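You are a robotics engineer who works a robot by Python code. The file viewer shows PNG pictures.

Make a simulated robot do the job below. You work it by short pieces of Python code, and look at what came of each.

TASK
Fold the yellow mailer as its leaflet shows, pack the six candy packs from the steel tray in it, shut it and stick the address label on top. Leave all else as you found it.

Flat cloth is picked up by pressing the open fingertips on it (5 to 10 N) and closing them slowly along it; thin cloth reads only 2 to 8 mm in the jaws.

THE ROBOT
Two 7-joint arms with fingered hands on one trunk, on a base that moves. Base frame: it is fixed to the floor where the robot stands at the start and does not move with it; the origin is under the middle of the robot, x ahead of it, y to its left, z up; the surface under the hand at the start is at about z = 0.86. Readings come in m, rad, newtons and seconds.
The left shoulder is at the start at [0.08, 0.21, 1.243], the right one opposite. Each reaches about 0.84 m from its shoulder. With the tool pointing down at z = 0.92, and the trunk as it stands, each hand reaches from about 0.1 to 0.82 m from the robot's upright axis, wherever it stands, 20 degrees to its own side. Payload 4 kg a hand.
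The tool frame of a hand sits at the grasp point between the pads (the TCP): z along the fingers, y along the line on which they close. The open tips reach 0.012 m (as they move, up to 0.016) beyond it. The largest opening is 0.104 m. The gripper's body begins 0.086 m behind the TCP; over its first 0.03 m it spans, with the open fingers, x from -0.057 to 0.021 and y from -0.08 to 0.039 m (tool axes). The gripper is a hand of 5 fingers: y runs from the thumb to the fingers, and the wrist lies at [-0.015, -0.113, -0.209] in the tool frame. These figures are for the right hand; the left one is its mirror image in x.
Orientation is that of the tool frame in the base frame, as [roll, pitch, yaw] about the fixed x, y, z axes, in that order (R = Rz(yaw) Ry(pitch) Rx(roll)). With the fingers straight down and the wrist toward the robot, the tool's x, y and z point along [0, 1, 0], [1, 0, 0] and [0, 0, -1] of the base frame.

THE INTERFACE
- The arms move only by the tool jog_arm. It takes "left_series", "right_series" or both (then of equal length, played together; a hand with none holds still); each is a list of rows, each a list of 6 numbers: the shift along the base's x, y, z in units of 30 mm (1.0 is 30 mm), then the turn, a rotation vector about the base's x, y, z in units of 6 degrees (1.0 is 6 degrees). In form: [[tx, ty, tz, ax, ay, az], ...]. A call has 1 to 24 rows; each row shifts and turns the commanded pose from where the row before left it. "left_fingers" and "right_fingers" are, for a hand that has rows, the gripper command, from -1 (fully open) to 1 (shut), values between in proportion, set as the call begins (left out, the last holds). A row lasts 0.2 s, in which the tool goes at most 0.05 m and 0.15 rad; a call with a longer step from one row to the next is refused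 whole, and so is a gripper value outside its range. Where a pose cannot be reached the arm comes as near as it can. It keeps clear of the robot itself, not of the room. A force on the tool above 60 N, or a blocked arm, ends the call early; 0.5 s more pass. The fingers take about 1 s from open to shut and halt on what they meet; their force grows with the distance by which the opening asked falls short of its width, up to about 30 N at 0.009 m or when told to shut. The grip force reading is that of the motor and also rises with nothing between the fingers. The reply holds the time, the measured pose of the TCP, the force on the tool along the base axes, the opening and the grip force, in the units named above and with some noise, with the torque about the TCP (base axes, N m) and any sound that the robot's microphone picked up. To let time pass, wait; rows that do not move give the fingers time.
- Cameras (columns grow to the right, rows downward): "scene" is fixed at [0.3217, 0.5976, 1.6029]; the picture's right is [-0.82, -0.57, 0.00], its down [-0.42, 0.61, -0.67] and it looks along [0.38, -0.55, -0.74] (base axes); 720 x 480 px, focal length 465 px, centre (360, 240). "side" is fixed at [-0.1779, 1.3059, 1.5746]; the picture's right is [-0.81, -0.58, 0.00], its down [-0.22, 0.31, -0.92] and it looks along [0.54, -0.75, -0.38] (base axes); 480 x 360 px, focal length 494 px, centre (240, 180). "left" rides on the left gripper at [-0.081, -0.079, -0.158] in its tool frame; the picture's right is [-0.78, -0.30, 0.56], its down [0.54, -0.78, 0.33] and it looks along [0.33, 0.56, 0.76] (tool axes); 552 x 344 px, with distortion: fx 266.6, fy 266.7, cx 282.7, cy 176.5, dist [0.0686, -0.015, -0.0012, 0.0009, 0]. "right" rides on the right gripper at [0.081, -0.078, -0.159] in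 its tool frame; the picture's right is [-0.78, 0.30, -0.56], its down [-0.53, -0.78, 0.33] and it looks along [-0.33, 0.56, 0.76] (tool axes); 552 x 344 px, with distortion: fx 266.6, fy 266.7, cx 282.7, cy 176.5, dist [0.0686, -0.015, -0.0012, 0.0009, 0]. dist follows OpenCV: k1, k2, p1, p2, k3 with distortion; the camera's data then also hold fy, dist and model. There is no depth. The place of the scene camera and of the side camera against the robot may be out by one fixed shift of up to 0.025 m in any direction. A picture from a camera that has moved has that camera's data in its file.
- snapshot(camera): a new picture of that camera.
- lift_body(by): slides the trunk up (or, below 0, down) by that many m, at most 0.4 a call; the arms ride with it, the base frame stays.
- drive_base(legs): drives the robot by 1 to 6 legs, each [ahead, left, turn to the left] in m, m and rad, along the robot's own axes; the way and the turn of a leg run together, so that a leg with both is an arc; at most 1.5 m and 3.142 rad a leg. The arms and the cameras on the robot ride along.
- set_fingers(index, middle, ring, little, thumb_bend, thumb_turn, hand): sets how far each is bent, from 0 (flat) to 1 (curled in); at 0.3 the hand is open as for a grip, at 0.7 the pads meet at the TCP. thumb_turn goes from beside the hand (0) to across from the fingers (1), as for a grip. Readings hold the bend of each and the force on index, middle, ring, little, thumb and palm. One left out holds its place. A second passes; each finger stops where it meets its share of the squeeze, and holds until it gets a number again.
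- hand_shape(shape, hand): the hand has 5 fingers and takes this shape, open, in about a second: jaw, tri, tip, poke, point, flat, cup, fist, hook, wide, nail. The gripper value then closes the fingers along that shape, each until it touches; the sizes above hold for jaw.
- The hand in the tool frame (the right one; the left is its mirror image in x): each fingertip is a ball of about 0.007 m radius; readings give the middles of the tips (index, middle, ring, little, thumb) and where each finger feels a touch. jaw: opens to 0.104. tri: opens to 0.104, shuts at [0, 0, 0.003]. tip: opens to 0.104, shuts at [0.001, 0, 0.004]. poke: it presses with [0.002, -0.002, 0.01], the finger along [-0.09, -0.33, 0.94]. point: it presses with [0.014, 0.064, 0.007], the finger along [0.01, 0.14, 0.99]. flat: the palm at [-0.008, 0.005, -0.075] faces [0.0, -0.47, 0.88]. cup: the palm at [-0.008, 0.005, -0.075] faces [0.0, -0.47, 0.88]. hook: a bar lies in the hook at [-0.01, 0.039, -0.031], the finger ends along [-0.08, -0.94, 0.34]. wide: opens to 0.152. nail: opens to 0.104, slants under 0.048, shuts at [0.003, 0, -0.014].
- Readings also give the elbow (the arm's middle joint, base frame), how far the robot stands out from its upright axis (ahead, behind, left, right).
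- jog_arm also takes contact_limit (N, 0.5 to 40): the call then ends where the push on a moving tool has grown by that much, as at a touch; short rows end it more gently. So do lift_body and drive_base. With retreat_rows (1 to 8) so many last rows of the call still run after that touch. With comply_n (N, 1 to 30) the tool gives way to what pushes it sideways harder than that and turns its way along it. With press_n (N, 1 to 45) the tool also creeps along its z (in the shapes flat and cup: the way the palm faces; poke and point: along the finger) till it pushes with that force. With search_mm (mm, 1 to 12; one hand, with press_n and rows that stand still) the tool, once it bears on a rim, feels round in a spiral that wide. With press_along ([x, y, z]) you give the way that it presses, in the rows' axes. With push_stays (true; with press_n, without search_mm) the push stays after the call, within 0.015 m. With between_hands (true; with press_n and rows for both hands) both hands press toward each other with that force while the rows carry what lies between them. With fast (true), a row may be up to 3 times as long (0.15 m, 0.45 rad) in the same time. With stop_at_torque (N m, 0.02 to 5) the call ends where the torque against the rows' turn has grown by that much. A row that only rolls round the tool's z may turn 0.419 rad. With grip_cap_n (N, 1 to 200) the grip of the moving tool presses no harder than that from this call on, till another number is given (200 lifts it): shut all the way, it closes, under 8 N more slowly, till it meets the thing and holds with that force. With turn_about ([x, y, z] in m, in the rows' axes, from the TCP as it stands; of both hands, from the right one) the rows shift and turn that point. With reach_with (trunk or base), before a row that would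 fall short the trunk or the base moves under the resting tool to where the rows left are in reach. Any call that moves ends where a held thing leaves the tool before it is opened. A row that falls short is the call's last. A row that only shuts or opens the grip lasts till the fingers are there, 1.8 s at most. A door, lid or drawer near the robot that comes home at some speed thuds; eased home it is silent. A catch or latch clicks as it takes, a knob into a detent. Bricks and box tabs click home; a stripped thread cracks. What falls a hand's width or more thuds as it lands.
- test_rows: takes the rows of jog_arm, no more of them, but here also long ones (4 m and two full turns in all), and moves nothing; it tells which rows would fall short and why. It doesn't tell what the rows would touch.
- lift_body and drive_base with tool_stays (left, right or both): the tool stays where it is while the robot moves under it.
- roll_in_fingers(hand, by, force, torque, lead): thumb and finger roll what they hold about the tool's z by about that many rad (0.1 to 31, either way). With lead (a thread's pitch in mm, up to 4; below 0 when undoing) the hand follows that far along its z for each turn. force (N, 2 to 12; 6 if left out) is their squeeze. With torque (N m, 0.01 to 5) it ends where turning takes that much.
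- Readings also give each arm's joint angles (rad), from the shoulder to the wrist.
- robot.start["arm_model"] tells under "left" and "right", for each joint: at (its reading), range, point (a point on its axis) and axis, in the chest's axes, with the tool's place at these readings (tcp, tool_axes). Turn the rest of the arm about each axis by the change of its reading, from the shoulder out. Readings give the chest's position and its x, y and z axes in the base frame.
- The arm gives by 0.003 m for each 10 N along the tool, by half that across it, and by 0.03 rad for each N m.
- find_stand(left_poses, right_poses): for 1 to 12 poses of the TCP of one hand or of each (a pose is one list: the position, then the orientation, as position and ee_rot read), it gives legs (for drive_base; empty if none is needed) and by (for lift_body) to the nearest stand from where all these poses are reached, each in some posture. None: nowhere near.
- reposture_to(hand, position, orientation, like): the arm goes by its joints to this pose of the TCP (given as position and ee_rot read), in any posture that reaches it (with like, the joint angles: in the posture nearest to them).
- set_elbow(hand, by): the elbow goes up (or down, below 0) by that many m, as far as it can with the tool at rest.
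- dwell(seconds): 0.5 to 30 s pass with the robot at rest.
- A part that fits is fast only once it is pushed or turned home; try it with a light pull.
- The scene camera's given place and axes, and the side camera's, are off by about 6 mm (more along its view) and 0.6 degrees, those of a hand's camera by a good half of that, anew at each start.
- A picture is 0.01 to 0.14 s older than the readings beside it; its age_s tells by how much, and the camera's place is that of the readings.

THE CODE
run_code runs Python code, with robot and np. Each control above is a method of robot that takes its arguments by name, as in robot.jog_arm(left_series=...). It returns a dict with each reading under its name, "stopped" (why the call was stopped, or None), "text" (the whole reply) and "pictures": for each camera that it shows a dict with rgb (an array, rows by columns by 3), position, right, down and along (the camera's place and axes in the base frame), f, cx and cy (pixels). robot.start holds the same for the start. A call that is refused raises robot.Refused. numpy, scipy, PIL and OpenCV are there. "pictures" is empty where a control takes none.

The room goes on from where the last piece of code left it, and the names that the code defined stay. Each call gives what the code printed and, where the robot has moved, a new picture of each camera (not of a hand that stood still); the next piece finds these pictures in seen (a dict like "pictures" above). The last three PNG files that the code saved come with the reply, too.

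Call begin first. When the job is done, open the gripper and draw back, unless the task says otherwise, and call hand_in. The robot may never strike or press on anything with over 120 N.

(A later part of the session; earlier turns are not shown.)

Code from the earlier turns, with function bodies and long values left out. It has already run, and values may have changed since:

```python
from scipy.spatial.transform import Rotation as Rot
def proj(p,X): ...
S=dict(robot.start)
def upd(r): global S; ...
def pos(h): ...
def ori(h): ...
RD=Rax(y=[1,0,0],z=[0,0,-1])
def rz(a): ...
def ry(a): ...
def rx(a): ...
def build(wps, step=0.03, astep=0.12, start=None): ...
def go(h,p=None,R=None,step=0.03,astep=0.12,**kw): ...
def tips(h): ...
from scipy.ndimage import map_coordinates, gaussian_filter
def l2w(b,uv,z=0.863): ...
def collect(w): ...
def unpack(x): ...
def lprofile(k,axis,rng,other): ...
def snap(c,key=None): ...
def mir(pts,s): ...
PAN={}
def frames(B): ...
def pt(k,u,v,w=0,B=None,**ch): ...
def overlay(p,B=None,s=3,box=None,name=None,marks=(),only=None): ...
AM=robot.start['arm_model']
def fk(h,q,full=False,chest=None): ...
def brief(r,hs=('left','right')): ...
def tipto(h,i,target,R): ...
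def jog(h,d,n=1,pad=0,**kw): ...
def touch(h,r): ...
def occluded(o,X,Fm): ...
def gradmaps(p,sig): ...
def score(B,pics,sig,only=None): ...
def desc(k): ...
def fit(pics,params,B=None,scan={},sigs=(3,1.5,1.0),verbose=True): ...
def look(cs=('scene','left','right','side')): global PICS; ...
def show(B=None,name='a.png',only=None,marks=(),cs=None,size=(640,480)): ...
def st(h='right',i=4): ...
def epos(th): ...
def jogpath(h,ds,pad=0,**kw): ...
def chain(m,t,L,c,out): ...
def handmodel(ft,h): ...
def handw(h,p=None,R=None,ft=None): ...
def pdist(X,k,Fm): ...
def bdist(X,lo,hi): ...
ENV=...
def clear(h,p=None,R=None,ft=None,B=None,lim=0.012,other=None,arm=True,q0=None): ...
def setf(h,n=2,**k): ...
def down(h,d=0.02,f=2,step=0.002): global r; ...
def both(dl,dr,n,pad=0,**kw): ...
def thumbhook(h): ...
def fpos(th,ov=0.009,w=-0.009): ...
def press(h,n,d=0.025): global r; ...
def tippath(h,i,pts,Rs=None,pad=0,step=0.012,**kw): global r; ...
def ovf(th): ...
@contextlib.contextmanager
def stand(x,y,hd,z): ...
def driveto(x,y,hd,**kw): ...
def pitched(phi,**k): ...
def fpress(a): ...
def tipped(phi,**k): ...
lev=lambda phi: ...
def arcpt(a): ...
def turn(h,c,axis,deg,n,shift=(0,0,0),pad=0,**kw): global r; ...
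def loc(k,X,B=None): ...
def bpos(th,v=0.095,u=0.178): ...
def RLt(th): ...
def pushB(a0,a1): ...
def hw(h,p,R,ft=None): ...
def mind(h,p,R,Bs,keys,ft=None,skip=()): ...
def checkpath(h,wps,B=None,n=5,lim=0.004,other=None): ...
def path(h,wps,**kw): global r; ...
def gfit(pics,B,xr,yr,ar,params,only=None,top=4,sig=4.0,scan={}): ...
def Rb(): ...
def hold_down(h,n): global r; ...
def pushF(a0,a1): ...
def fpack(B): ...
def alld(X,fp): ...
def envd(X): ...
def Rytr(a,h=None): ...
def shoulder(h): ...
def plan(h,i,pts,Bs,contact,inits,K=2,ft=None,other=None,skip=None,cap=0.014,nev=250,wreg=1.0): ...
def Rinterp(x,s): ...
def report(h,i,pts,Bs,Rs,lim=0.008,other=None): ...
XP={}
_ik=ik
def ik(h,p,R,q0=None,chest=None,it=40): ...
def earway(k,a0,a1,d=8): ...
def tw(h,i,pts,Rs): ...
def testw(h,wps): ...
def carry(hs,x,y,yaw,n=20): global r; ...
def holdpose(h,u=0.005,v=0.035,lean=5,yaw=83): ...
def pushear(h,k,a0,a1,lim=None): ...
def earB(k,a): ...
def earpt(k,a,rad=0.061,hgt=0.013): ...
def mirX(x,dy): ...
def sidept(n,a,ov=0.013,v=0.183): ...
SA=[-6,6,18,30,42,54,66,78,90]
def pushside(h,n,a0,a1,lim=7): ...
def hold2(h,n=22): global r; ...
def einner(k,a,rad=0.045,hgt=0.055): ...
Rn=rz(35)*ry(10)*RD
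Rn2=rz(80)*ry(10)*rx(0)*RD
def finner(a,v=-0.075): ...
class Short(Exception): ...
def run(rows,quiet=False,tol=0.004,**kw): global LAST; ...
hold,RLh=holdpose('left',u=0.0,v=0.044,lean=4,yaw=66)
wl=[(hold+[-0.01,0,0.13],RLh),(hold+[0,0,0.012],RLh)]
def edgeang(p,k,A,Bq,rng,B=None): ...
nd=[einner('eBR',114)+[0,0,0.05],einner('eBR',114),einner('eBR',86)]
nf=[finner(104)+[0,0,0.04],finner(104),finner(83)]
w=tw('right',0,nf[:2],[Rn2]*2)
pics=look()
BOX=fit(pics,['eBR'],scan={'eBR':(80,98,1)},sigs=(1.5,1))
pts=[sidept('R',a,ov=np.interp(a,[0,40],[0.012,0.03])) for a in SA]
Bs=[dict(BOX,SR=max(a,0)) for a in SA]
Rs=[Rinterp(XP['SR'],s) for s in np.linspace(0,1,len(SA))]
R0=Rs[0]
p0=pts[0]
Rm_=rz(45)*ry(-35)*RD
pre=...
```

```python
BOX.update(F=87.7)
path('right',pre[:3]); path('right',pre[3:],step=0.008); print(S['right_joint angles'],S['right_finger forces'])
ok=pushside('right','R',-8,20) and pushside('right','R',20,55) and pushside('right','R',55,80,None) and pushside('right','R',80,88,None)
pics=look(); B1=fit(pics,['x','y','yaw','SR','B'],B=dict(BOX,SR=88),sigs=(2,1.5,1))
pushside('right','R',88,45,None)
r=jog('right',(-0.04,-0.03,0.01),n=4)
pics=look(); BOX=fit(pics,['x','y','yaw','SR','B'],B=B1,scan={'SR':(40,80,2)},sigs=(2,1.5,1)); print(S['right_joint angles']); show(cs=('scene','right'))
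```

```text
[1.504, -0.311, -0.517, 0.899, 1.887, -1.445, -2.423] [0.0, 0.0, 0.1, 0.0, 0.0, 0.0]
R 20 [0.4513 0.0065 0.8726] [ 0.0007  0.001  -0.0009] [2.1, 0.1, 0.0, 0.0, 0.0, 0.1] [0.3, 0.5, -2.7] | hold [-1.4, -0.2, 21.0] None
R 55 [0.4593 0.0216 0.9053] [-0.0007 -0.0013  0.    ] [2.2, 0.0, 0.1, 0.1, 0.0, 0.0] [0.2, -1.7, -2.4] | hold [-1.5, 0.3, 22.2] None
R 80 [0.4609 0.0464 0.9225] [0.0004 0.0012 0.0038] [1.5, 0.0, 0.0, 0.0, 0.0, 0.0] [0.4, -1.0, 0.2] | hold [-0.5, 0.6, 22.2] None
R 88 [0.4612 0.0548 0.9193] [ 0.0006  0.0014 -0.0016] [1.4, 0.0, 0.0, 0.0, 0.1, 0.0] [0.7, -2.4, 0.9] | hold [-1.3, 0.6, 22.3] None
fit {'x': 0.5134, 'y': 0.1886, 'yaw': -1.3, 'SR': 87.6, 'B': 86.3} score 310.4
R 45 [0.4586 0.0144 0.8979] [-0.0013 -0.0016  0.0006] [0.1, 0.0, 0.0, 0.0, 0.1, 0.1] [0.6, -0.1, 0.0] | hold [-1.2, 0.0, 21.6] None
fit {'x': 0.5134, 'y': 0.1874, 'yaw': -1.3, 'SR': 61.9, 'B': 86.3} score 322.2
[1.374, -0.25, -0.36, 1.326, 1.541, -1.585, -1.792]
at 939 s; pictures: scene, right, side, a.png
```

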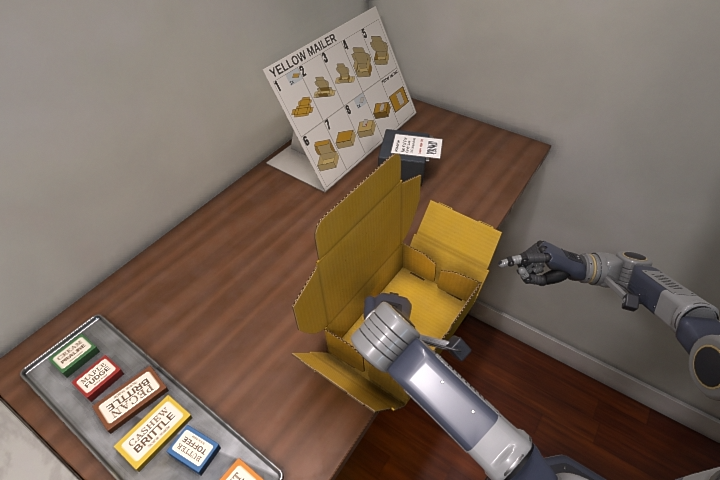

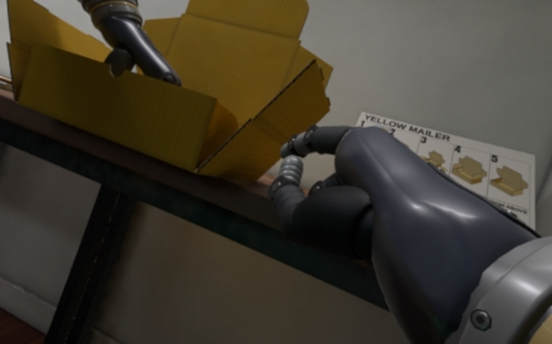

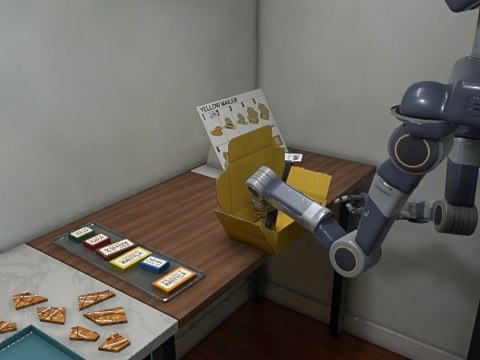

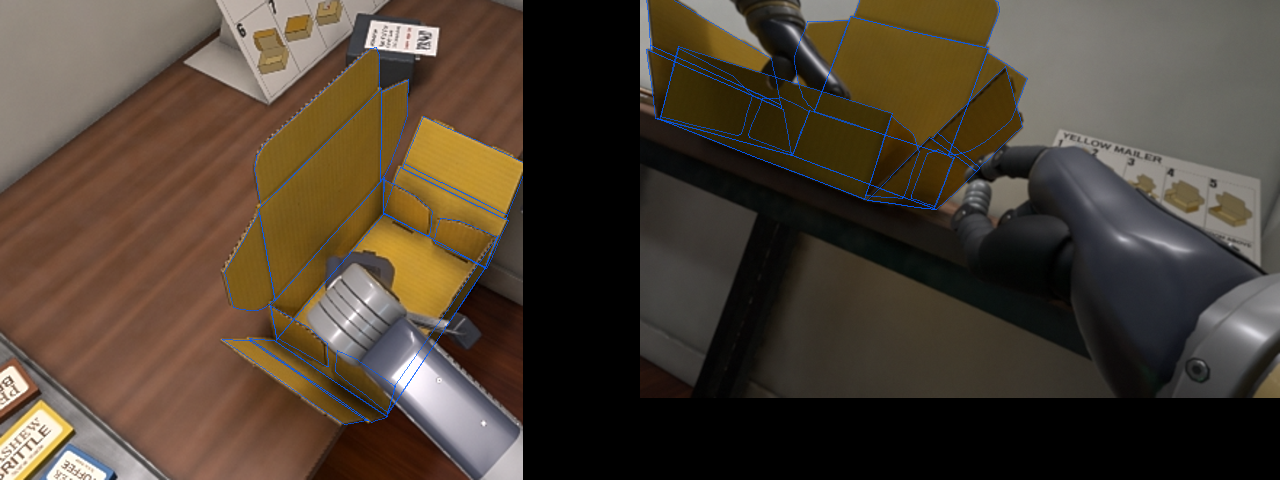

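```python
import inspect
look()
print(BOX)
show(BOX)
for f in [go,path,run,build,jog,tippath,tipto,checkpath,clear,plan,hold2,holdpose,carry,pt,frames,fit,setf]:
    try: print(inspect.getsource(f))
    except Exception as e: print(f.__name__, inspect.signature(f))
```

```text
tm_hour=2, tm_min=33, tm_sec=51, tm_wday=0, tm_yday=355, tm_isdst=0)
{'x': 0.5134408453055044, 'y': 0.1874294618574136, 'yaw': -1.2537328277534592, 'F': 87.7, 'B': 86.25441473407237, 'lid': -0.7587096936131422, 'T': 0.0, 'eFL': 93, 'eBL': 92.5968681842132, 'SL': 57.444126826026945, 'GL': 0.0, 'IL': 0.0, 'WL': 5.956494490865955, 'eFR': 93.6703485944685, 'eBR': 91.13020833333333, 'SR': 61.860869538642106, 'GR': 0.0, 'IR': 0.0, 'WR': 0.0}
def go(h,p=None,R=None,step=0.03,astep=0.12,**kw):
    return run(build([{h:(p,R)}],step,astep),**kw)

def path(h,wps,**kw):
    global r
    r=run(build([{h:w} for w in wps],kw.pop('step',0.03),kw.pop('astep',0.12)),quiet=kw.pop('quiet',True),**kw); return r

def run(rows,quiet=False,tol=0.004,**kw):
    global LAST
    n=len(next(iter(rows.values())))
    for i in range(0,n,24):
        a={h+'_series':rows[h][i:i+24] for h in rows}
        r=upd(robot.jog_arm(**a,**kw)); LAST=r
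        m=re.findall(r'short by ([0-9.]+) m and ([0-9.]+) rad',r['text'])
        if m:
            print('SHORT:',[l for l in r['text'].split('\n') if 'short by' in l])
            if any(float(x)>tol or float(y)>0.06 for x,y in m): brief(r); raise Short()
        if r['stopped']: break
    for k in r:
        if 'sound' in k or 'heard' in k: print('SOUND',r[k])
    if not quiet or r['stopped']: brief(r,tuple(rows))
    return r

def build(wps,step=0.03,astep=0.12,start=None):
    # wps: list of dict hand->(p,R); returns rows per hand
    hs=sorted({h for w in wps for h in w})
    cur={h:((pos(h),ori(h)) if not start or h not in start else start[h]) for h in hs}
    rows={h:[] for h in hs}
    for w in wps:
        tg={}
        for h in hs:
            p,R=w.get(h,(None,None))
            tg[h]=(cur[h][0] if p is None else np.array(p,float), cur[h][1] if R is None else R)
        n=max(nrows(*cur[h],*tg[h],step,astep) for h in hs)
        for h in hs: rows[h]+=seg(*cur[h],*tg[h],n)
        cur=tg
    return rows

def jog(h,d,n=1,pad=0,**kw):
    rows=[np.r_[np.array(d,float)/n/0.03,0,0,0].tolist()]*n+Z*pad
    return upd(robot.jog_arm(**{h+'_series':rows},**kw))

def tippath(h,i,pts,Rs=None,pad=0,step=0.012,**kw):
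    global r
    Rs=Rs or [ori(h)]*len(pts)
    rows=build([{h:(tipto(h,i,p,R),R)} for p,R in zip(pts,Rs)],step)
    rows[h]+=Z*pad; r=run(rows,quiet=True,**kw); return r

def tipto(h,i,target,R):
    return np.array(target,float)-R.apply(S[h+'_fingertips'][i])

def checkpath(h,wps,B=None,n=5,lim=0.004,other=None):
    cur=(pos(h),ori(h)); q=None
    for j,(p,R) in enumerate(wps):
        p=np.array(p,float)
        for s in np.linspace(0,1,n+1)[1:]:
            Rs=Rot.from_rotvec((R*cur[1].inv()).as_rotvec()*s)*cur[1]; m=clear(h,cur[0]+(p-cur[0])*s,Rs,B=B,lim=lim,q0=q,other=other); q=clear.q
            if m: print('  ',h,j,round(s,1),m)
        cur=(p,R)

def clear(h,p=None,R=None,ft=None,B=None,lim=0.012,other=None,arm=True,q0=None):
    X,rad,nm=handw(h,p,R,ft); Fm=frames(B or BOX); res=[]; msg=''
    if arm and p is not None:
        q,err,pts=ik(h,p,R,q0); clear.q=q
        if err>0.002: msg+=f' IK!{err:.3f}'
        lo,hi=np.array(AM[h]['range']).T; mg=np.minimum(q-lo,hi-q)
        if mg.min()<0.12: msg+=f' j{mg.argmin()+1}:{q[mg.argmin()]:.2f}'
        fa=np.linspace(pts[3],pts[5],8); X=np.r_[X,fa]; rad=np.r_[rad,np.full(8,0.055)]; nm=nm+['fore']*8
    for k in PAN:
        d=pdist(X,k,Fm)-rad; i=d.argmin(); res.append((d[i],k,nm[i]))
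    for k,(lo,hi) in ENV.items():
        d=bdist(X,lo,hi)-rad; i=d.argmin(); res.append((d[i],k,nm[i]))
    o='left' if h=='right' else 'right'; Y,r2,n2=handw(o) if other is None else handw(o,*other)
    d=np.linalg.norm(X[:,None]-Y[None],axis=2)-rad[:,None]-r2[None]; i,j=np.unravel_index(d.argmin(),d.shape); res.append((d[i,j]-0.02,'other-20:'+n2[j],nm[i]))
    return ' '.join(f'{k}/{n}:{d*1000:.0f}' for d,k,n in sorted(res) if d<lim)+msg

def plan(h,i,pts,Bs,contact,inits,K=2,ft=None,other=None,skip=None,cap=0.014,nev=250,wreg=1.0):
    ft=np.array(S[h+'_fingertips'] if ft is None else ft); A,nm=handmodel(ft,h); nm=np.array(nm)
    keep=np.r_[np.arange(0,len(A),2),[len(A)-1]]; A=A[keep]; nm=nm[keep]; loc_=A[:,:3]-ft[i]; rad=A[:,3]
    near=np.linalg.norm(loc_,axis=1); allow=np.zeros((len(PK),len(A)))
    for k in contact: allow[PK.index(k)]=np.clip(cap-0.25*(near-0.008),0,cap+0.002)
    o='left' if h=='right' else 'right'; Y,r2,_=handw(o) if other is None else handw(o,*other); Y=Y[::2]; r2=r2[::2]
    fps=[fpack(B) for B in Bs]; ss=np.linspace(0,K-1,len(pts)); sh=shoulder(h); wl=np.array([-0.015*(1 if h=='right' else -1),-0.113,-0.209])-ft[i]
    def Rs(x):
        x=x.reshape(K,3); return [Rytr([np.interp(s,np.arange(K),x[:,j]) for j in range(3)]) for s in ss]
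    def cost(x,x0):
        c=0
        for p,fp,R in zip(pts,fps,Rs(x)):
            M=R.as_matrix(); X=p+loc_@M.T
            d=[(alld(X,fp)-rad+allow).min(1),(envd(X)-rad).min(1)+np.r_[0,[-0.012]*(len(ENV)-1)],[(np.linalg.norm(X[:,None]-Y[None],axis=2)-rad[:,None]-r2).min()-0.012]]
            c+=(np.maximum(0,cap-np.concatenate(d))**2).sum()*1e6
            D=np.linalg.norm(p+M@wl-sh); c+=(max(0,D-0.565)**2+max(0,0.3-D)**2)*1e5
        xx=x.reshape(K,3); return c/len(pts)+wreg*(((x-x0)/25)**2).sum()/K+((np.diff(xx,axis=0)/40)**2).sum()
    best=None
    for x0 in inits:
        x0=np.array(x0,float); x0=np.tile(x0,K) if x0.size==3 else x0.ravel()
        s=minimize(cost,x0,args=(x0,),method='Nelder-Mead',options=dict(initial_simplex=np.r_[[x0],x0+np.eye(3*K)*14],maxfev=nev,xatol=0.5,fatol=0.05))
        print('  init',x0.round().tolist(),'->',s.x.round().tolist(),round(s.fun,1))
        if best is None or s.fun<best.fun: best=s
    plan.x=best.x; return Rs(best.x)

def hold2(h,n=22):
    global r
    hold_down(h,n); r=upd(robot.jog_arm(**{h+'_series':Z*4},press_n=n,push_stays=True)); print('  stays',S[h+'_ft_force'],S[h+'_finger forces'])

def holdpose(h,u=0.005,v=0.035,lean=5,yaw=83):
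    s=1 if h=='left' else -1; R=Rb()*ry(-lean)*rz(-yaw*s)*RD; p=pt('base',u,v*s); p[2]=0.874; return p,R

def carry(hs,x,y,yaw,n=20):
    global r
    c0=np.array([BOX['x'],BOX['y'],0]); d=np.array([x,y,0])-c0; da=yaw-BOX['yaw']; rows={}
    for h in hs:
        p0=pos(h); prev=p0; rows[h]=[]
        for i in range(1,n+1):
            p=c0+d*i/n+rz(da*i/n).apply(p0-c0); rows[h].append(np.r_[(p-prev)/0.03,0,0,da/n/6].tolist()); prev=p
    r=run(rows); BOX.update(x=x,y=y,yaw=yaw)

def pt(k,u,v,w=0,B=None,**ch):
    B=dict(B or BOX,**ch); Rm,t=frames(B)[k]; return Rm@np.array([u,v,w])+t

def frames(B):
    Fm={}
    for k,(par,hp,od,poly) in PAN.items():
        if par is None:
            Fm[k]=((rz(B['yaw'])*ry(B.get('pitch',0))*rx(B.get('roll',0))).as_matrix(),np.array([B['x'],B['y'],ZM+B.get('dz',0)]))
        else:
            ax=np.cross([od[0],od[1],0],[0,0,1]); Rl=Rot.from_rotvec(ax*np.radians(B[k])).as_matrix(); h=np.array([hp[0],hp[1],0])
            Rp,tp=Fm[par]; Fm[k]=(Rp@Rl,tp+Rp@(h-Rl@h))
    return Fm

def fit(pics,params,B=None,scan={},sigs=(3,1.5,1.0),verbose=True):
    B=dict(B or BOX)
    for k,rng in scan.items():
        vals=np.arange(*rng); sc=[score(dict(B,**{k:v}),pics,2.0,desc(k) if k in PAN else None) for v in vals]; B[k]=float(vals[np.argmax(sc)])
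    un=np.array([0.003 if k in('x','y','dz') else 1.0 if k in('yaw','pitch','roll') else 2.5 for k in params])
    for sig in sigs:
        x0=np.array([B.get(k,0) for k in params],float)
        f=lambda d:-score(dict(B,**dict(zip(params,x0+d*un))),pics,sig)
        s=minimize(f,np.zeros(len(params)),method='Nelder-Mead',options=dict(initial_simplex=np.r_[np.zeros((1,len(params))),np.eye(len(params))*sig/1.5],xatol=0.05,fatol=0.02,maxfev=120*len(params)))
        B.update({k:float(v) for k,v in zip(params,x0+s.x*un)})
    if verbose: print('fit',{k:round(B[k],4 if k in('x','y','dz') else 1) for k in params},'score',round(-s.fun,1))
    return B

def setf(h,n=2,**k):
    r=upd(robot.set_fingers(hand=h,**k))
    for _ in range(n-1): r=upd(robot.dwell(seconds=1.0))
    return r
at 942 s; pictures: a.png
```

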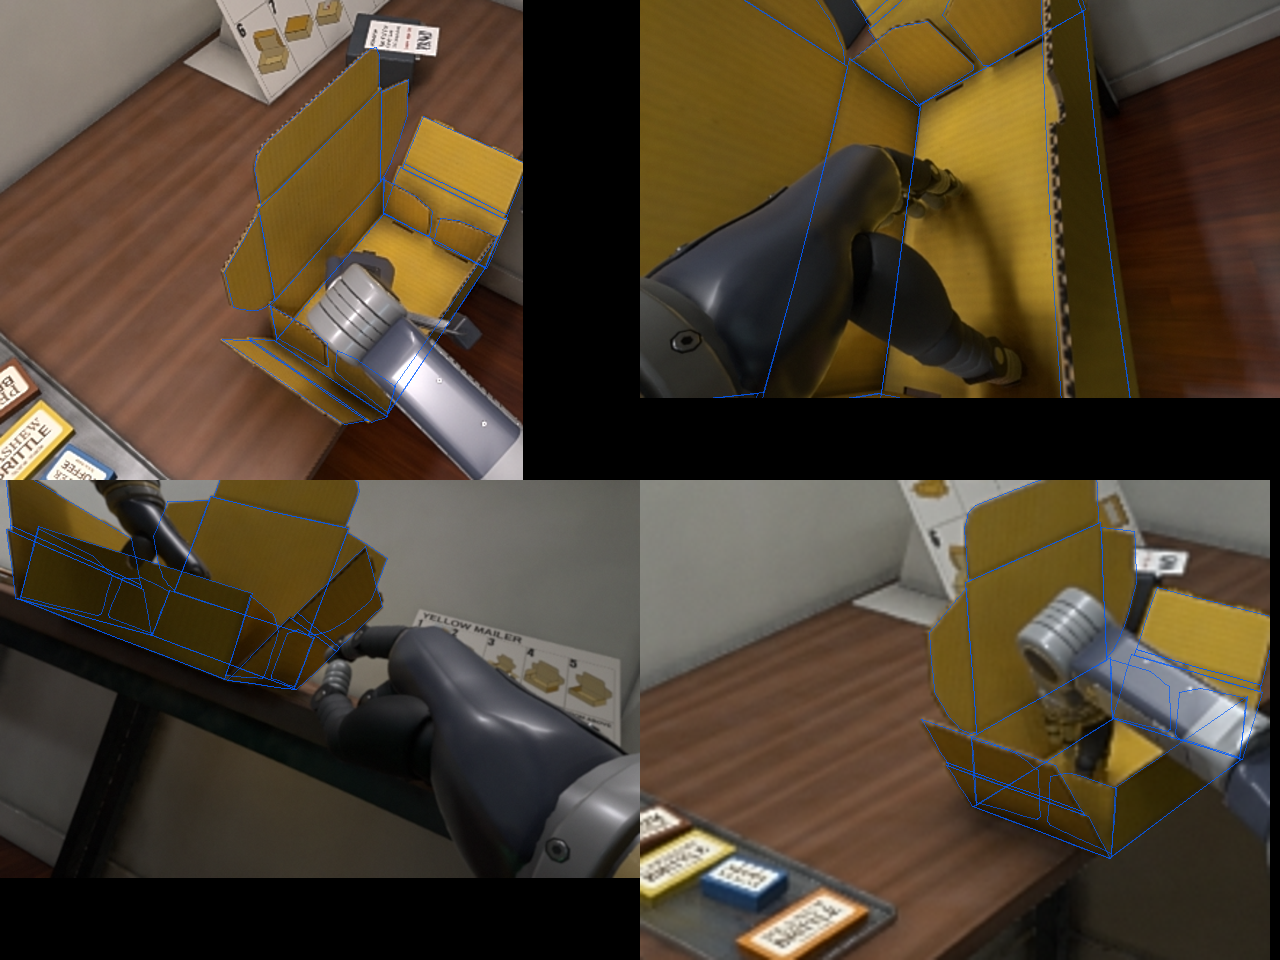

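```python
for k,v in PAN.items(): print(k,v[0],v[1],v[2],np.round(np.array(v[3]),4).tolist() if k in('base','SR','GR','IR','F','eFR','eBR','WR','lid','T','B') else '')
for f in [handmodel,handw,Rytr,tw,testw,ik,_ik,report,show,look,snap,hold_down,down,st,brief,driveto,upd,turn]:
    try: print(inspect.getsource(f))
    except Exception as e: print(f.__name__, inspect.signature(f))
print({k:v for k,v in S.items() if k not in('pictures','text')})
print(ENV)
print(AM['right']['range'])
```

```text
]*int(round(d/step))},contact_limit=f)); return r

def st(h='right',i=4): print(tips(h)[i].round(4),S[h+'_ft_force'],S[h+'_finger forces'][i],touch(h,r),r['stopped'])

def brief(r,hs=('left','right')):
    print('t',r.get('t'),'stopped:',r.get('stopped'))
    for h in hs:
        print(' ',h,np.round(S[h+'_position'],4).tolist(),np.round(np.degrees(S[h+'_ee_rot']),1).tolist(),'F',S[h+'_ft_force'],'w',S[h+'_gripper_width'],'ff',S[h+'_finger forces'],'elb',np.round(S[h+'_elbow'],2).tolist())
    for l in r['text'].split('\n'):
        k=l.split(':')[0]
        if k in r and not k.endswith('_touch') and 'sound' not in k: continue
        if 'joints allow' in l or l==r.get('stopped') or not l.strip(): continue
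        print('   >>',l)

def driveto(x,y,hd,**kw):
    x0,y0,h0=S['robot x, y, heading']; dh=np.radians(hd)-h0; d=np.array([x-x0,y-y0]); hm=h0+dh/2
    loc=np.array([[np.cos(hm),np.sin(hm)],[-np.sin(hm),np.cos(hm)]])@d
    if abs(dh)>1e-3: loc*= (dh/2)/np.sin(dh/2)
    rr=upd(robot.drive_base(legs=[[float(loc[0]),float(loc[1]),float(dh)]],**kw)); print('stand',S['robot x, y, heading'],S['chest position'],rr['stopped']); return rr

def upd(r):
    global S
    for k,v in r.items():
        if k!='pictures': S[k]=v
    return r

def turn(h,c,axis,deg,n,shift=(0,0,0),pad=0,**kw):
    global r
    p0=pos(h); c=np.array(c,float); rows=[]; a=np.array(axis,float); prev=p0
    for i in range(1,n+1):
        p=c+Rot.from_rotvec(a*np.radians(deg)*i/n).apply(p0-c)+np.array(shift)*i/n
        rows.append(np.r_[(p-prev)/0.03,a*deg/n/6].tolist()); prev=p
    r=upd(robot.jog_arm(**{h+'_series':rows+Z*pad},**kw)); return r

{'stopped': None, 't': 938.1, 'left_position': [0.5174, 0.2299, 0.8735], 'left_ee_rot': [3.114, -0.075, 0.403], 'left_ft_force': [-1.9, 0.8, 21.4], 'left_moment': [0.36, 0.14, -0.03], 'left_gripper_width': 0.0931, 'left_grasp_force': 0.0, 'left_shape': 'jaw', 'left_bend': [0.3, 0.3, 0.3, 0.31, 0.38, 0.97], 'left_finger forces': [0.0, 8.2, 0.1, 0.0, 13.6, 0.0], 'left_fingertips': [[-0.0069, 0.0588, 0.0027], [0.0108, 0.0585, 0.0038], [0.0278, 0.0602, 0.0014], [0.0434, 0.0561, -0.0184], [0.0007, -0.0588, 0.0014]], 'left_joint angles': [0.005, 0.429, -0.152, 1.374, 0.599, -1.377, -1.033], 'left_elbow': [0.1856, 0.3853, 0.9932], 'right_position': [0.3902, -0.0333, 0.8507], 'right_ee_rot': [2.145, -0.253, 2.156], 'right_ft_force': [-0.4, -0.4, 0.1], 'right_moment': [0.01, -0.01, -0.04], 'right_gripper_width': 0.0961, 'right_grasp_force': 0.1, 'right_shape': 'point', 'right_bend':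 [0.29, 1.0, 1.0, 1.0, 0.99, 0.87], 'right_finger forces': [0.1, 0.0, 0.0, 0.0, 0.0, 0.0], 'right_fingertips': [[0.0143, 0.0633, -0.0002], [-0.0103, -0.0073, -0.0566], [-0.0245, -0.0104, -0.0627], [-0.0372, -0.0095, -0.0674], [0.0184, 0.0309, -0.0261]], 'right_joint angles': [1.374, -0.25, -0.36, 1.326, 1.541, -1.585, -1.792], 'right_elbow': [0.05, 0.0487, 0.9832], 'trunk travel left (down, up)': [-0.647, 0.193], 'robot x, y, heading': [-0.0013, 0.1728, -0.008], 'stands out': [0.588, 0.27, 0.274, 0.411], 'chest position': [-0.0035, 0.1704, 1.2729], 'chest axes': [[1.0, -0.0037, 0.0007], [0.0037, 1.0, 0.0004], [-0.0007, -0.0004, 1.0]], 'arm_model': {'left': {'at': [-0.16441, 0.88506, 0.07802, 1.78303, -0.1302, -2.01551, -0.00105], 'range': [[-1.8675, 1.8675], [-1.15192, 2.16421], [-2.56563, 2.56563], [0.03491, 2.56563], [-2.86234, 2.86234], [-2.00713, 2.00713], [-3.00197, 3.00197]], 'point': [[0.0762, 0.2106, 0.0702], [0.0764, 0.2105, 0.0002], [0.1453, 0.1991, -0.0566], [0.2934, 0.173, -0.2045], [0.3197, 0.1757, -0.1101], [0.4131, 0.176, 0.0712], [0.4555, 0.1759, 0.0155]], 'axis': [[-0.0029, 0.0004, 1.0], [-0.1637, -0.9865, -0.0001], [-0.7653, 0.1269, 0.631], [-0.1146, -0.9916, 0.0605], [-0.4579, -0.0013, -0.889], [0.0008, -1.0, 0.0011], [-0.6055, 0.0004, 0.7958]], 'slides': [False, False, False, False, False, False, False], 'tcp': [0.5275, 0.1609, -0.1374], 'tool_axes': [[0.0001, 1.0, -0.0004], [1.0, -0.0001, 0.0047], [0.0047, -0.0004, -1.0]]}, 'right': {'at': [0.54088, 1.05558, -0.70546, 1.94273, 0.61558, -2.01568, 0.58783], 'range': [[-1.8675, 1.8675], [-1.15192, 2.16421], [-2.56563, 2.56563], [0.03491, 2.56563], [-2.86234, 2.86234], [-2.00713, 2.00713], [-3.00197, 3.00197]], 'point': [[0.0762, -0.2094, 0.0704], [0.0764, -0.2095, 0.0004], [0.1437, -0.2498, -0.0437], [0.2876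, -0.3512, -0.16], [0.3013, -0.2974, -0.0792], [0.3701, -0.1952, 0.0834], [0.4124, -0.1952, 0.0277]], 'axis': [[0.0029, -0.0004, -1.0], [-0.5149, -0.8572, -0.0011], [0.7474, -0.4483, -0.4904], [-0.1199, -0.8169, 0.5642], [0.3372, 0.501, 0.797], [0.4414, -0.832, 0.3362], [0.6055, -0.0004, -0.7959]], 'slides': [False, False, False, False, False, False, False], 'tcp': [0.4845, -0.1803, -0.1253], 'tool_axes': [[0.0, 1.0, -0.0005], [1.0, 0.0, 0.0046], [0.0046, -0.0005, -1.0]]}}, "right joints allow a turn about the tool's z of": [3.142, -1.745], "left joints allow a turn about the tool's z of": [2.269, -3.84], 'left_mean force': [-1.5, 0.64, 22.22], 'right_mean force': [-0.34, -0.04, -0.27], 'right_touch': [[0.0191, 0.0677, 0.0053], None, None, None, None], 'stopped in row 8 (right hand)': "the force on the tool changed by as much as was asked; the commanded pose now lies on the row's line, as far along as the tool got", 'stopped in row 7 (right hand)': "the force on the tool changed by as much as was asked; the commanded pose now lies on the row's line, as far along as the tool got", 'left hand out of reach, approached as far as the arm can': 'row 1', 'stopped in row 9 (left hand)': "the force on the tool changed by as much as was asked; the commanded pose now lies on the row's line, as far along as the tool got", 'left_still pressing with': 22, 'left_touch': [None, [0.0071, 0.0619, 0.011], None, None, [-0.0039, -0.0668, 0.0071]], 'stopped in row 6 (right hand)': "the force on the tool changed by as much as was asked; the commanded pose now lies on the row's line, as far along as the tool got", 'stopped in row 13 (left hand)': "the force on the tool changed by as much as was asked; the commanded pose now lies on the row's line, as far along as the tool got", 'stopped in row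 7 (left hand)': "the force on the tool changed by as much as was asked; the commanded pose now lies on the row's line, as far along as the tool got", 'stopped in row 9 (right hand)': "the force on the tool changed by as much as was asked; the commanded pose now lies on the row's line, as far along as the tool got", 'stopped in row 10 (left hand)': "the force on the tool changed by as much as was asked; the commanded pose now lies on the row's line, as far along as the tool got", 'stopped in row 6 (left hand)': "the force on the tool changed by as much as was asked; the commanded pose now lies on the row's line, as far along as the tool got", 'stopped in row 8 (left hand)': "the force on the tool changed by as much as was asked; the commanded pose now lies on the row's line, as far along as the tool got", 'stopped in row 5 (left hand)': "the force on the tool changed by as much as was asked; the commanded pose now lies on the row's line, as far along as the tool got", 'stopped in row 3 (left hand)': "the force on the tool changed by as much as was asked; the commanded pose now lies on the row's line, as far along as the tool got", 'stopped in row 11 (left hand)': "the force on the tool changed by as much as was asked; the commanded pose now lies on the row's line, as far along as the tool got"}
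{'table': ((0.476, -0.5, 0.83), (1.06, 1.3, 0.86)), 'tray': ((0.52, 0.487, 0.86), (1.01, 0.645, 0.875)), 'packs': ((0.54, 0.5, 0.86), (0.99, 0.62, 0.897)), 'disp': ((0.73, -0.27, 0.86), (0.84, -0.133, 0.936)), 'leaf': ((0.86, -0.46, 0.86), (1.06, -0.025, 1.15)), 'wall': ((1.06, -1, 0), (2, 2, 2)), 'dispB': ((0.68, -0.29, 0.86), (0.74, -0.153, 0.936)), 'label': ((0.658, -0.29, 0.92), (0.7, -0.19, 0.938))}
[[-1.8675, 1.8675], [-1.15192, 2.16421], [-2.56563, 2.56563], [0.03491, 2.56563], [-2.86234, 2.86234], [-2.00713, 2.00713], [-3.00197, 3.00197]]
at 942 s; pictures: none, as the robot has not moved
```

```python
for k,v in PAN.items(): print(k,v[0],v[1],v[2],np.round(np.array(v[3]),4).tolist() if k in('base','SR','GR','IR','F','eFR','eBR','WR','lid','T','B') else '')
```

```text
base None None None [[-0.0785, -0.1233], [-0.0785, 0.1233], [0.0785, 0.1233], [0.0785, -0.1233]]
F base (-0.0785, 0) (-1, 0) [[-0.0785, -0.1198], [-0.1515, -0.121], [-0.1515, 0.121], [-0.0785, 0.1198]]
B base (0.0785, 0) (1, 0) [[0.0785, -0.1198], [0.151, -0.121], [0.151, 0.121], [0.0785, 0.1198]]
lid B (0.151, 0) (1, 0) [[0.151, -0.1122], [0.304, -0.1122], [0.304, 0.1122], [0.151, 0.1122]]
T lid (0.304, 0) (1, 0) [[0.304, -0.108], [0.355, -0.108], [0.367, -0.102], [0.3725, -0.09], [0.3725, 0.09], [0.367, 0.102], [0.355, 0.108], [0.304, 0.108]]
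eFL F (0, 0.1198) (0, 1) 
eBL B (0, 0.1198) (0, 1) 
SL base (0, 0.1233) (0, 1) 
GL SL (0, 0.1958) (0, 1) 
IL GL (0, 0.2024) (0, 1) 
WL lid (0, 0.1122) (0, 1) 
eFR F (0, -0.1198) (0, -1) [[-0.0815, -0.1198], [-0.0815, -0.191], [-0.085, -0.1946], [-0.1335, -0.1946], [-0.1458, -0.171], [-0.1497, -0.1198]]
eBR B (0, -0.1198) (0, -1) [[0.0815, -0.1198], [0.0815, -0.191], [0.085, -0.1946], [0.1335, -0.1946], [0.1458, -0.171], [0.1497, -0.1198]]
SR base (0, -0.1233) (0, -1) [[-0.08, -0.1233], [-0.08, -0.1958], [0.08, -0.1958], [0.08, -0.1233]]
GR SR (0, -0.1958) (0, -1) [[-0.0765, -0.1958], [-0.0765, -0.2024], [0.0765, -0.2024], [0.0765, -0.1958]]
IR GR (0, -0.2024) (0, -1) [[-0.0763, -0.2024], [-0.0733, -0.2737], [0.0733, -0.2737], [0.0763, -0.2024]]
WR lid (0, -0.1122) (0, -1) [[0.1535, -0.1122], [0.157, -0.124], [0.167, -0.139], [0.19, -0.158], [0.22, -0.176], [0.2768, -0.176], [0.2988, -0.1122]]
at 942 s; pictures: none, as the robot has not moved
```

```python
JAW=np.array([[0.006,0.059,0.003],[-0.011,0.059,0.004],[-0.028,0.06,0],[-0.043,0.057,-0.019],[0,-0.06,0.002]])
JAWS=np.array([[0.006,0.007,0.004],[-0.011,0.007,0.004],[-0.027,0.008,0],[-0.042,0.01,-0.012],[0,-0.008,0.003]])
def jawft(h,w):
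    s=w/0.104; f=JAW*s+JAWS*(1-s); return f*np.array([1 if h=='right' else -1,1,1])
def gval(w): return float(np.clip(1-2*w/0.104,-1,1))
def rollpt(side,al,phi,rho=0.058,u=0.0,off=0.0085):
    sg=1 if side=='L' else -1; ch={'S'+side:al,'G'+side:phi/2,'I'+side:phi/2}
    return pt('I'+side,u,sg*(0.2024+rho),-off,**ch),dict(BOX,**ch)
for yaw,tilt in [(90,0),(90,15),(80,10)]:
    R=Rb()*rx(tilt)*rz(yaw)*RD
    print('yaw',yaw,'tilt',tilt,R.as_matrix()[:,2].round(2))
    for al,phi in [(62,0),(76,0),(90,0),(90,30),(90,60),(90,90),(90,120),(90,150)]:
        X,B_=rollpt('R',al,phi); ft=jawft('right',0.06); p=X-R.apply(ft[1])
        print(al,phi,p.round(3),clear('right',p,R,ft=ft,B=B_,lim=0.008,q0=[0.5,0.5,-0.7,1.5,0.6,-1.5,-1]),clear.q.round(2))
```

```text
yaw 90 tilt 0 [ 0.  0. -1.]
62 0 [ 0.497 -0.044  0.983] IR/mD:-8 [ 0.58  0.82 -0.54  1.26  1.11 -1.89 -1.31]
76 0 [ 0.498 -0.014  0.996] IR/rD:-9 [ 0.52  0.83 -0.54  1.31  1.12 -1.88 -1.22]
90 0 [0.499 0.019 1.003] IR/mD:-8 [ 0.45  0.83 -0.55  1.33  1.11 -1.85 -1.15]
90 30 [0.499 0.051 0.999] IR/mD:-2 [ 0.39  0.82 -0.56  1.34  1.1  -1.8  -1.1 ]
90 60 [0.5   0.077 0.98 ] IR/mD:0 [ 0.35  0.79 -0.59  1.33  1.07 -1.73 -1.09]
90 90 [0.5   0.09  0.951] IR/mD:0 [ 0.33  0.75 -0.62  1.29  1.04 -1.66 -1.12]
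90 120 [0.5   0.088 0.92 ] IR/mD:-0 SR/tD:6 [ 0.34  0.7  -0.64  1.25  1.02 -1.6  -1.18]
90 150 [0.5   0.07  0.894] IR/mD:-0 [ 0.38  0.67 -0.65  1.2   1.02 -1.58 -1.26]
yaw 90 tilt 15 [ 0.01  0.26 -0.97]
62 0 [ 0.497 -0.044  0.973] IR/rD:-9 [ 0.63  0.78 -0.48  1.13  1.29 -1.86 -1.45]
76 0 [ 0.498 -0.014  0.987] IR/mD:-8 [ 0.57  0.77 -0.48  1.2   1.29 -1.84 -1.36]
90 0 [0.499 0.019 0.993] IR/mM:-6 [ 0.52  0.76 -0.49  1.25  1.29 -1.79 -1.29]
90 30 [0.499 0.051 0.989] IR/mD:-0 [ 0.46  0.74 -0.5   1.27  1.27 -1.74 -1.25]
90 60 [0.5   0.077 0.97 ] IR/mD:0 [ 0.42  0.7  -0.53  1.26  1.25 -1.67 -1.25]
90 90 [0.5   0.09  0.941] IR/mD:-0 SR/tD:1 GR/tD:2 [ 0.4   0.67 -0.55  1.22  1.23 -1.6  -1.3 ]
90 120 [0.5   0.088 0.91 ] IR/mD:-0 SR/tD:4 [ 0.41  0.64 -0.57  1.16  1.23 -1.55 -1.38]
90 150 [0.5   0.07  0.884] IR/mD:-0 table/tD:4 [ 0.44  0.62 -0.58  1.09  1.23 -1.54 -1.47]
yaw 80 tilt 10 [ 0.    0.17 -0.98]
62 0 [ 0.491 -0.042  0.977] IR/iD:-9 [ 0.64  0.71 -0.47  1.31  1.18 -1.81 -1.24]
76 0 [ 0.492 -0.012  0.99 ] IR/mD:-9 [ 0.58  0.71 -0.48  1.37  1.17 -1.8  -1.15]
90 0 [0.493 0.021 0.997] IR/mM:-7 [ 0.52  0.7  -0.49  1.41  1.16 -1.76 -1.07]
90 30 [0.493 0.053 0.993] IR/iD:-2 [ 0.46  0.68 -0.5   1.43  1.14 -1.7  -1.03]
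90 60 [0.494 0.079 0.974] IR/iD:-0 [ 0.42  0.65 -0.53  1.42  1.11 -1.63 -1.02]
90 90 [0.494 0.092 0.945] GR/tD:-0 SR/tD:-0 IR/mD:0 [ 0.4   0.61 -0.56  1.38  1.08 -1.56 -1.06]
90 120 [0.494 0.09  0.914] IR/mD:-0 SR/tD:2 [ 0.42  0.57 -0.58  1.32  1.07 -1.51 -1.14]
90 150 [0.494 0.073 0.888] IR/rD:-0 [ 0.46  0.54 -0.58  1.26  1.08 -1.49 -1.23]
at 942 s; pictures: none, as the robot has not moved
```

```python
go('right',pos('right')+[-0.03,-0.07,0.0])
print(S['right_joint angles'])
def jcheck(h,q1,n=10,lim=0.03):
    q0=np.array(S[h+'_joint angles'])
    for s in np.linspace(0,1,n+1):
        q=q0+(np.array(q1)-q0)*s; P_,R_,pts,axs=fk(h,q,True,None)
        print(round(s,1),P_.round(3),'elb',pts[3].round(2),clear(h,P_,Rot.from_matrix(R_),arm=False,lim=lim))
R1=Rb()*rx(12)*rz(90)*RD; p1=np.array([0.44,-0.12,1.0])
q1,e,_=_ik('right',p1,R1,[0.6,0.75,-0.5,1.3,1.2,-1.85,-1.4],None,60); print(q1.round(2),e)
jcheck('right',q1)
```

```text
t 945.3 stopped: None
  right [0.3595, -0.1031, 0.8523] [123.0, -14.7, 123.8] F [-0.9, 0.6, -0.1] w 0.0961 ff [0.0, 0.1, 0.1, 0.1, 0.1, 0.1] elb [0.06, 0.01, 0.98]
   >> left_touch: [-, [0.0072, 0.0623, 0.0112], -, -, [-0.0031, -0.0655, 0.0066]]
[1.41, -0.098, -0.229, 1.23, 1.536, -1.758, -1.747]
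[ 0.98  0.84 -0.75  1.29  1.48 -1.94 -1.42] 2.80602952979379e-05
0.0 [ 0.356 -0.104  0.855] elb [0.06 0.01 0.98] 
0.1 [ 0.367 -0.111  0.869] elb [ 0.06 -0.02  0.97] 
0.2 [ 0.377 -0.116  0.884] elb [ 0.07 -0.05  0.97] 
0.3 [ 0.387 -0.119  0.898] elb [ 0.08 -0.08  0.97] 
0.4 [ 0.396 -0.121  0.913] elb [ 0.09 -0.1   0.98] 
0.5 [ 0.405 -0.122  0.927] elb [ 0.1  -0.13  0.99] 
0.6 [ 0.413 -0.122  0.941] elb [ 0.11 -0.15  1.  ] 
0.7 [ 0.42  -0.122  0.955] elb [ 0.13 -0.17  1.01] 
0.8 [ 0.427 -0.121  0.97 ] elb [ 0.14 -0.19  1.03] 
0.9 [ 0.434 -0.121  0.985] elb [ 0.16 -0.21  1.04] 
1.0 [ 0.44 -0.12  1.  ] elb [ 0.18 -0.22  1.06]
at 945 s; pictures: scene, right, side
```

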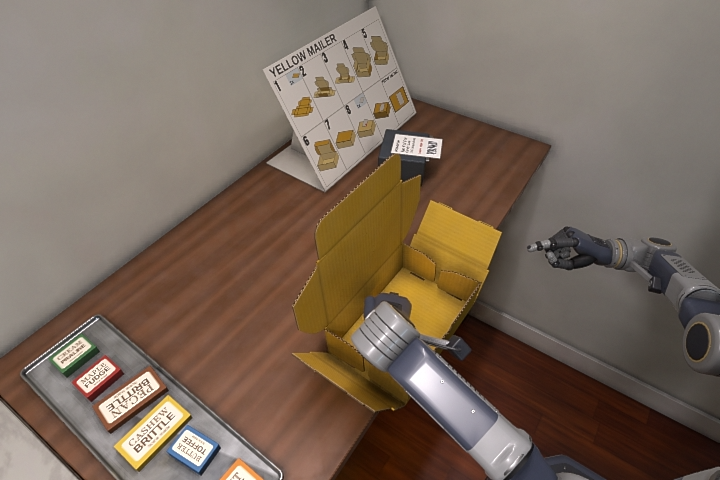

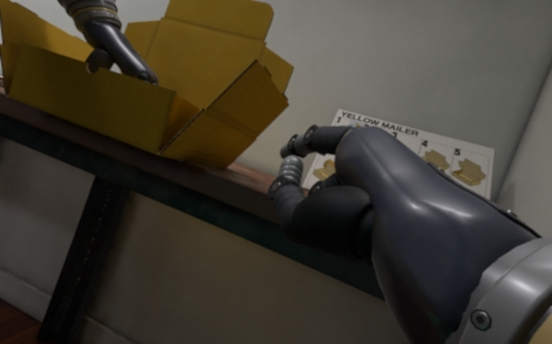

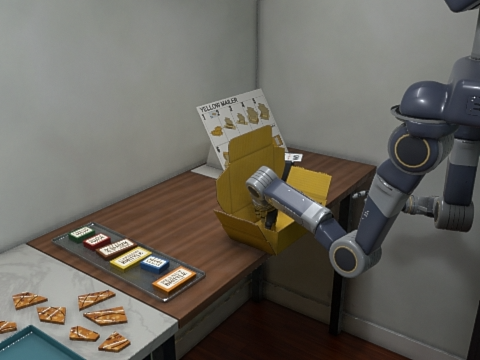

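```python
r=upd(robot.reposture_to(hand='right',position=p1.tolist(),orientation=R1.as_euler('xyz').tolist(),like=q1.tolist())); brief(r); print(S['right_joint angles'])
r=upd(robot.hand_shape(shape='jaw',hand='right')); r=upd(robot.dwell(seconds=1.0))
r=jog('right',(0,0,0),n=6,right_fingers=gval(0.07),grip_cap_n=10); brief(r); print(S['right_fingertips'])
look(); BOX=fit(list(PICS.values()),['x','y','yaw','SR','SL']); show(BOX)
```

```text
t 949.9 stopped: None
  left [0.5162, 0.2288, 0.8727] [178.4, -4.2, 22.9] F [-2.0, 1.2, 23.1] w 0.0932 ff [0.1, 9.3, 0.0, 0.1, 12.9, 0.0] elb [0.19, 0.39, 0.99]
  right [0.4399, -0.1212, 1.0003] [168.0, -0.2, 178.7] F [0.3, -0.4, 0.3] w 0.0961 ff [0.0, 0.1, 0.0, 0.1, 0.0, 0.0] elb [0.18, -0.23, 1.06]
   >> left_touch: [-, [0.0076, 0.062, 0.0108], -, -, [-0.0043, -0.0657, 0.0071]]
[1.004, 0.845, -0.773, 1.309, 1.508, -1.939, -1.412]
t 954.2 stopped: None
  left [0.5162, 0.2289, 0.8726] [178.5, -4.4, 23.1] F [-2.5, 2.2, 23.2] w 0.0927 ff [0.0, 10.6, 0.1, 0.0, 11.4, 0.0] elb [0.19, 0.39, 0.99]
  right [0.4398, -0.1213, 1.0001] [167.8, -0.1, 178.9] F [1.1, -0.3, -0.1] w 0.0695 ff [0.0, 0.0, 0.0, 0.1, 0.1, 0.0] elb [0.18, -0.23, 1.06]
   >> left_touch: [-, [0.0069, 0.0617, 0.0104], -, -, [-0.0037, -0.0655, 0.0076]]
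[[0.0057, 0.0423, 0.0041], [-0.0101, 0.0418, 0.0043], [-0.0278, 0.0426, 0.0], [-0.042, 0.0396, -0.012], [0.0013, -0.043, 0.0031]]
fit {'x': 0.5142, 'y': 0.1892, 'yaw': -1.6, 'SR': 61.1, 'SL': 58.1} score 314.1
at 955 s; pictures: scene, right, side, a.png
```

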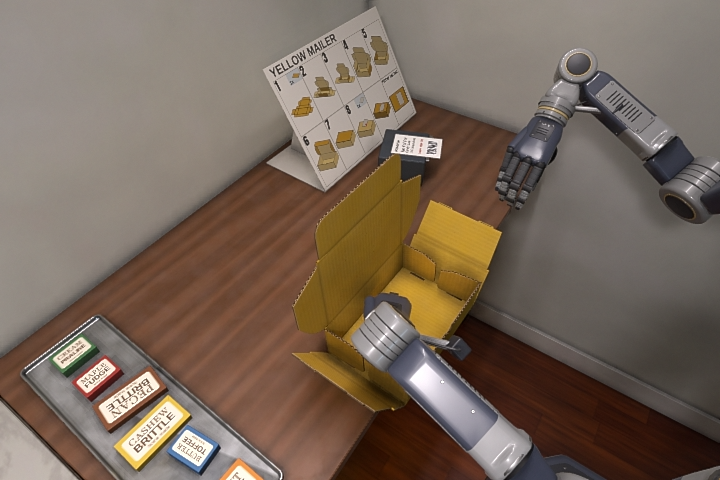

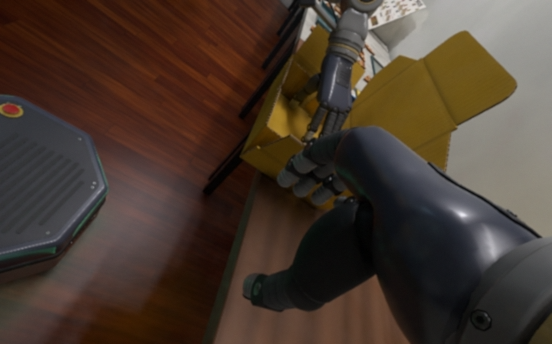

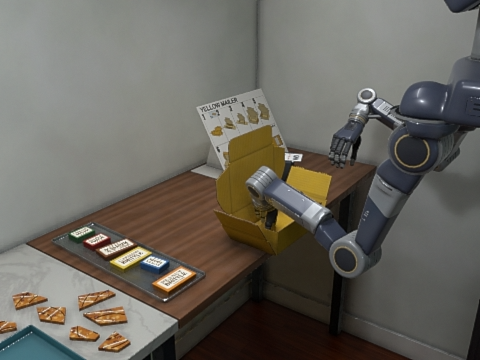

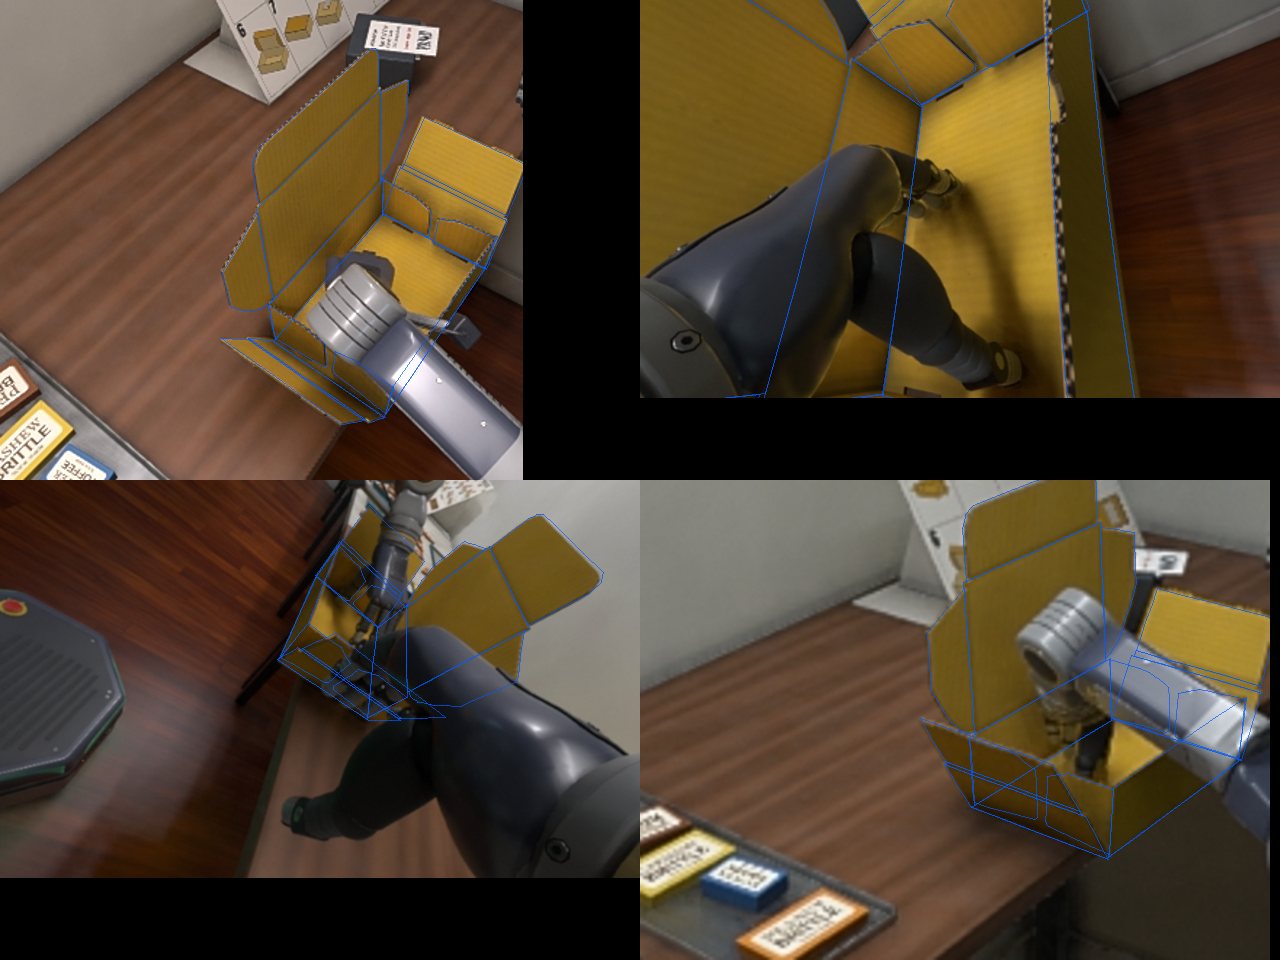

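```python
R=Rb()*rx(12)*rz(90)*RD
X0,_=rollpt('R',61,0,rho=0.052,u=0.0,off=0.03)
tippath('right',1,[X0+[0,-0.02,0],X0],[R,R],step=0.02)
def rep(h='right'):
    print(tips(h)[1].round(4),'F',S[h+'_ft_force'],'ff',S[h+'_finger forces'],'w',S[h+'_gripper_width'],'| hold',S[('left' if h=='right' else 'right')+'_ft_force'],r['stopped'])
rep()
for al,phi,off in [(62,0,0.016),(76,0,0.015),(86,0,0.013),(90,5,0.012),(90,20,0.011),(90,35,0.01)]:
    X,_=rollpt('R',al,phi,rho=0.054,off=off); tippath('right',1,[X],[R],step=0.008); print(al,phi,end=' '); rep()
    if r['stopped'] or np.linalg.norm(S['right_ft_force'])>12: break
look(); B1=fit(list(PICS.values()),['x','y','yaw','SR','GR','IR'],B=dict(BOX,SR=90,GR=17,IR=17)); show(B1)
```

```text
[ 0.5089 -0.0251  0.9617] F [0.5, -0.6, -0.8] ff [0.0, 0.1, 0.0, 0.0, 0.0, 0.0] w 0.0695 | hold [-3.2, 0.7, 23.0] None
62 0 [ 0.5082 -0.0096  0.9693] F [0.4, -1.1, 0.3] ff [0.1, 0.2, 0.0, 0.0, 0.0, 0.1] w 0.0695 | hold [-2.9, 1.3, 22.4] None
76 0 [0.5088 0.0211 0.9877] F [-0.3, 0.0, -1.0] ff [0.1, 0.5, 0.1, 0.1, 0.0, 0.1] w 0.0693 | hold [-1.3, 1.6, 22.5] None
86 0 [0.5108 0.0433 0.9934] F [-0.4, -0.1, 0.7] ff [0.1, 0.4, 0.1, 0.1, 0.0, 0.0] w 0.069 | hold [-2.2, 1.7, 22.3] None
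90 5 [0.5113 0.0592 0.996 ] F [0.8, -1.5, 0.0] ff [0.0, 0.5, 0.0, 0.0, 0.0, 0.1] w 0.0696 | hold [-2.7, 0.2, 22.2] None
90 20 [0.5101 0.0735 0.995 ] F [0.2, -2.3, 1.0] ff [0.0, 1.1, 0.0, 0.0, 0.0, 0.1] w 0.0686 | hold [-2.5, 1.6, 22.7] None
90 35 [0.5123 0.0935 0.9913] F [-1.0, -1.9, 1.2] ff [1.1, 1.1, 0.0, 0.0, 0.0, 0.0] w 0.0689 | hold [-1.9, 1.8, 22.3] None
fit {'x': 0.5142, 'y': 0.1893, 'yaw': -1.6, 'SR': 89.5, 'GR': 16.0, 'IR': 21.1} score 305.4
at 968 s; pictures: scene, right, side, a.png
```

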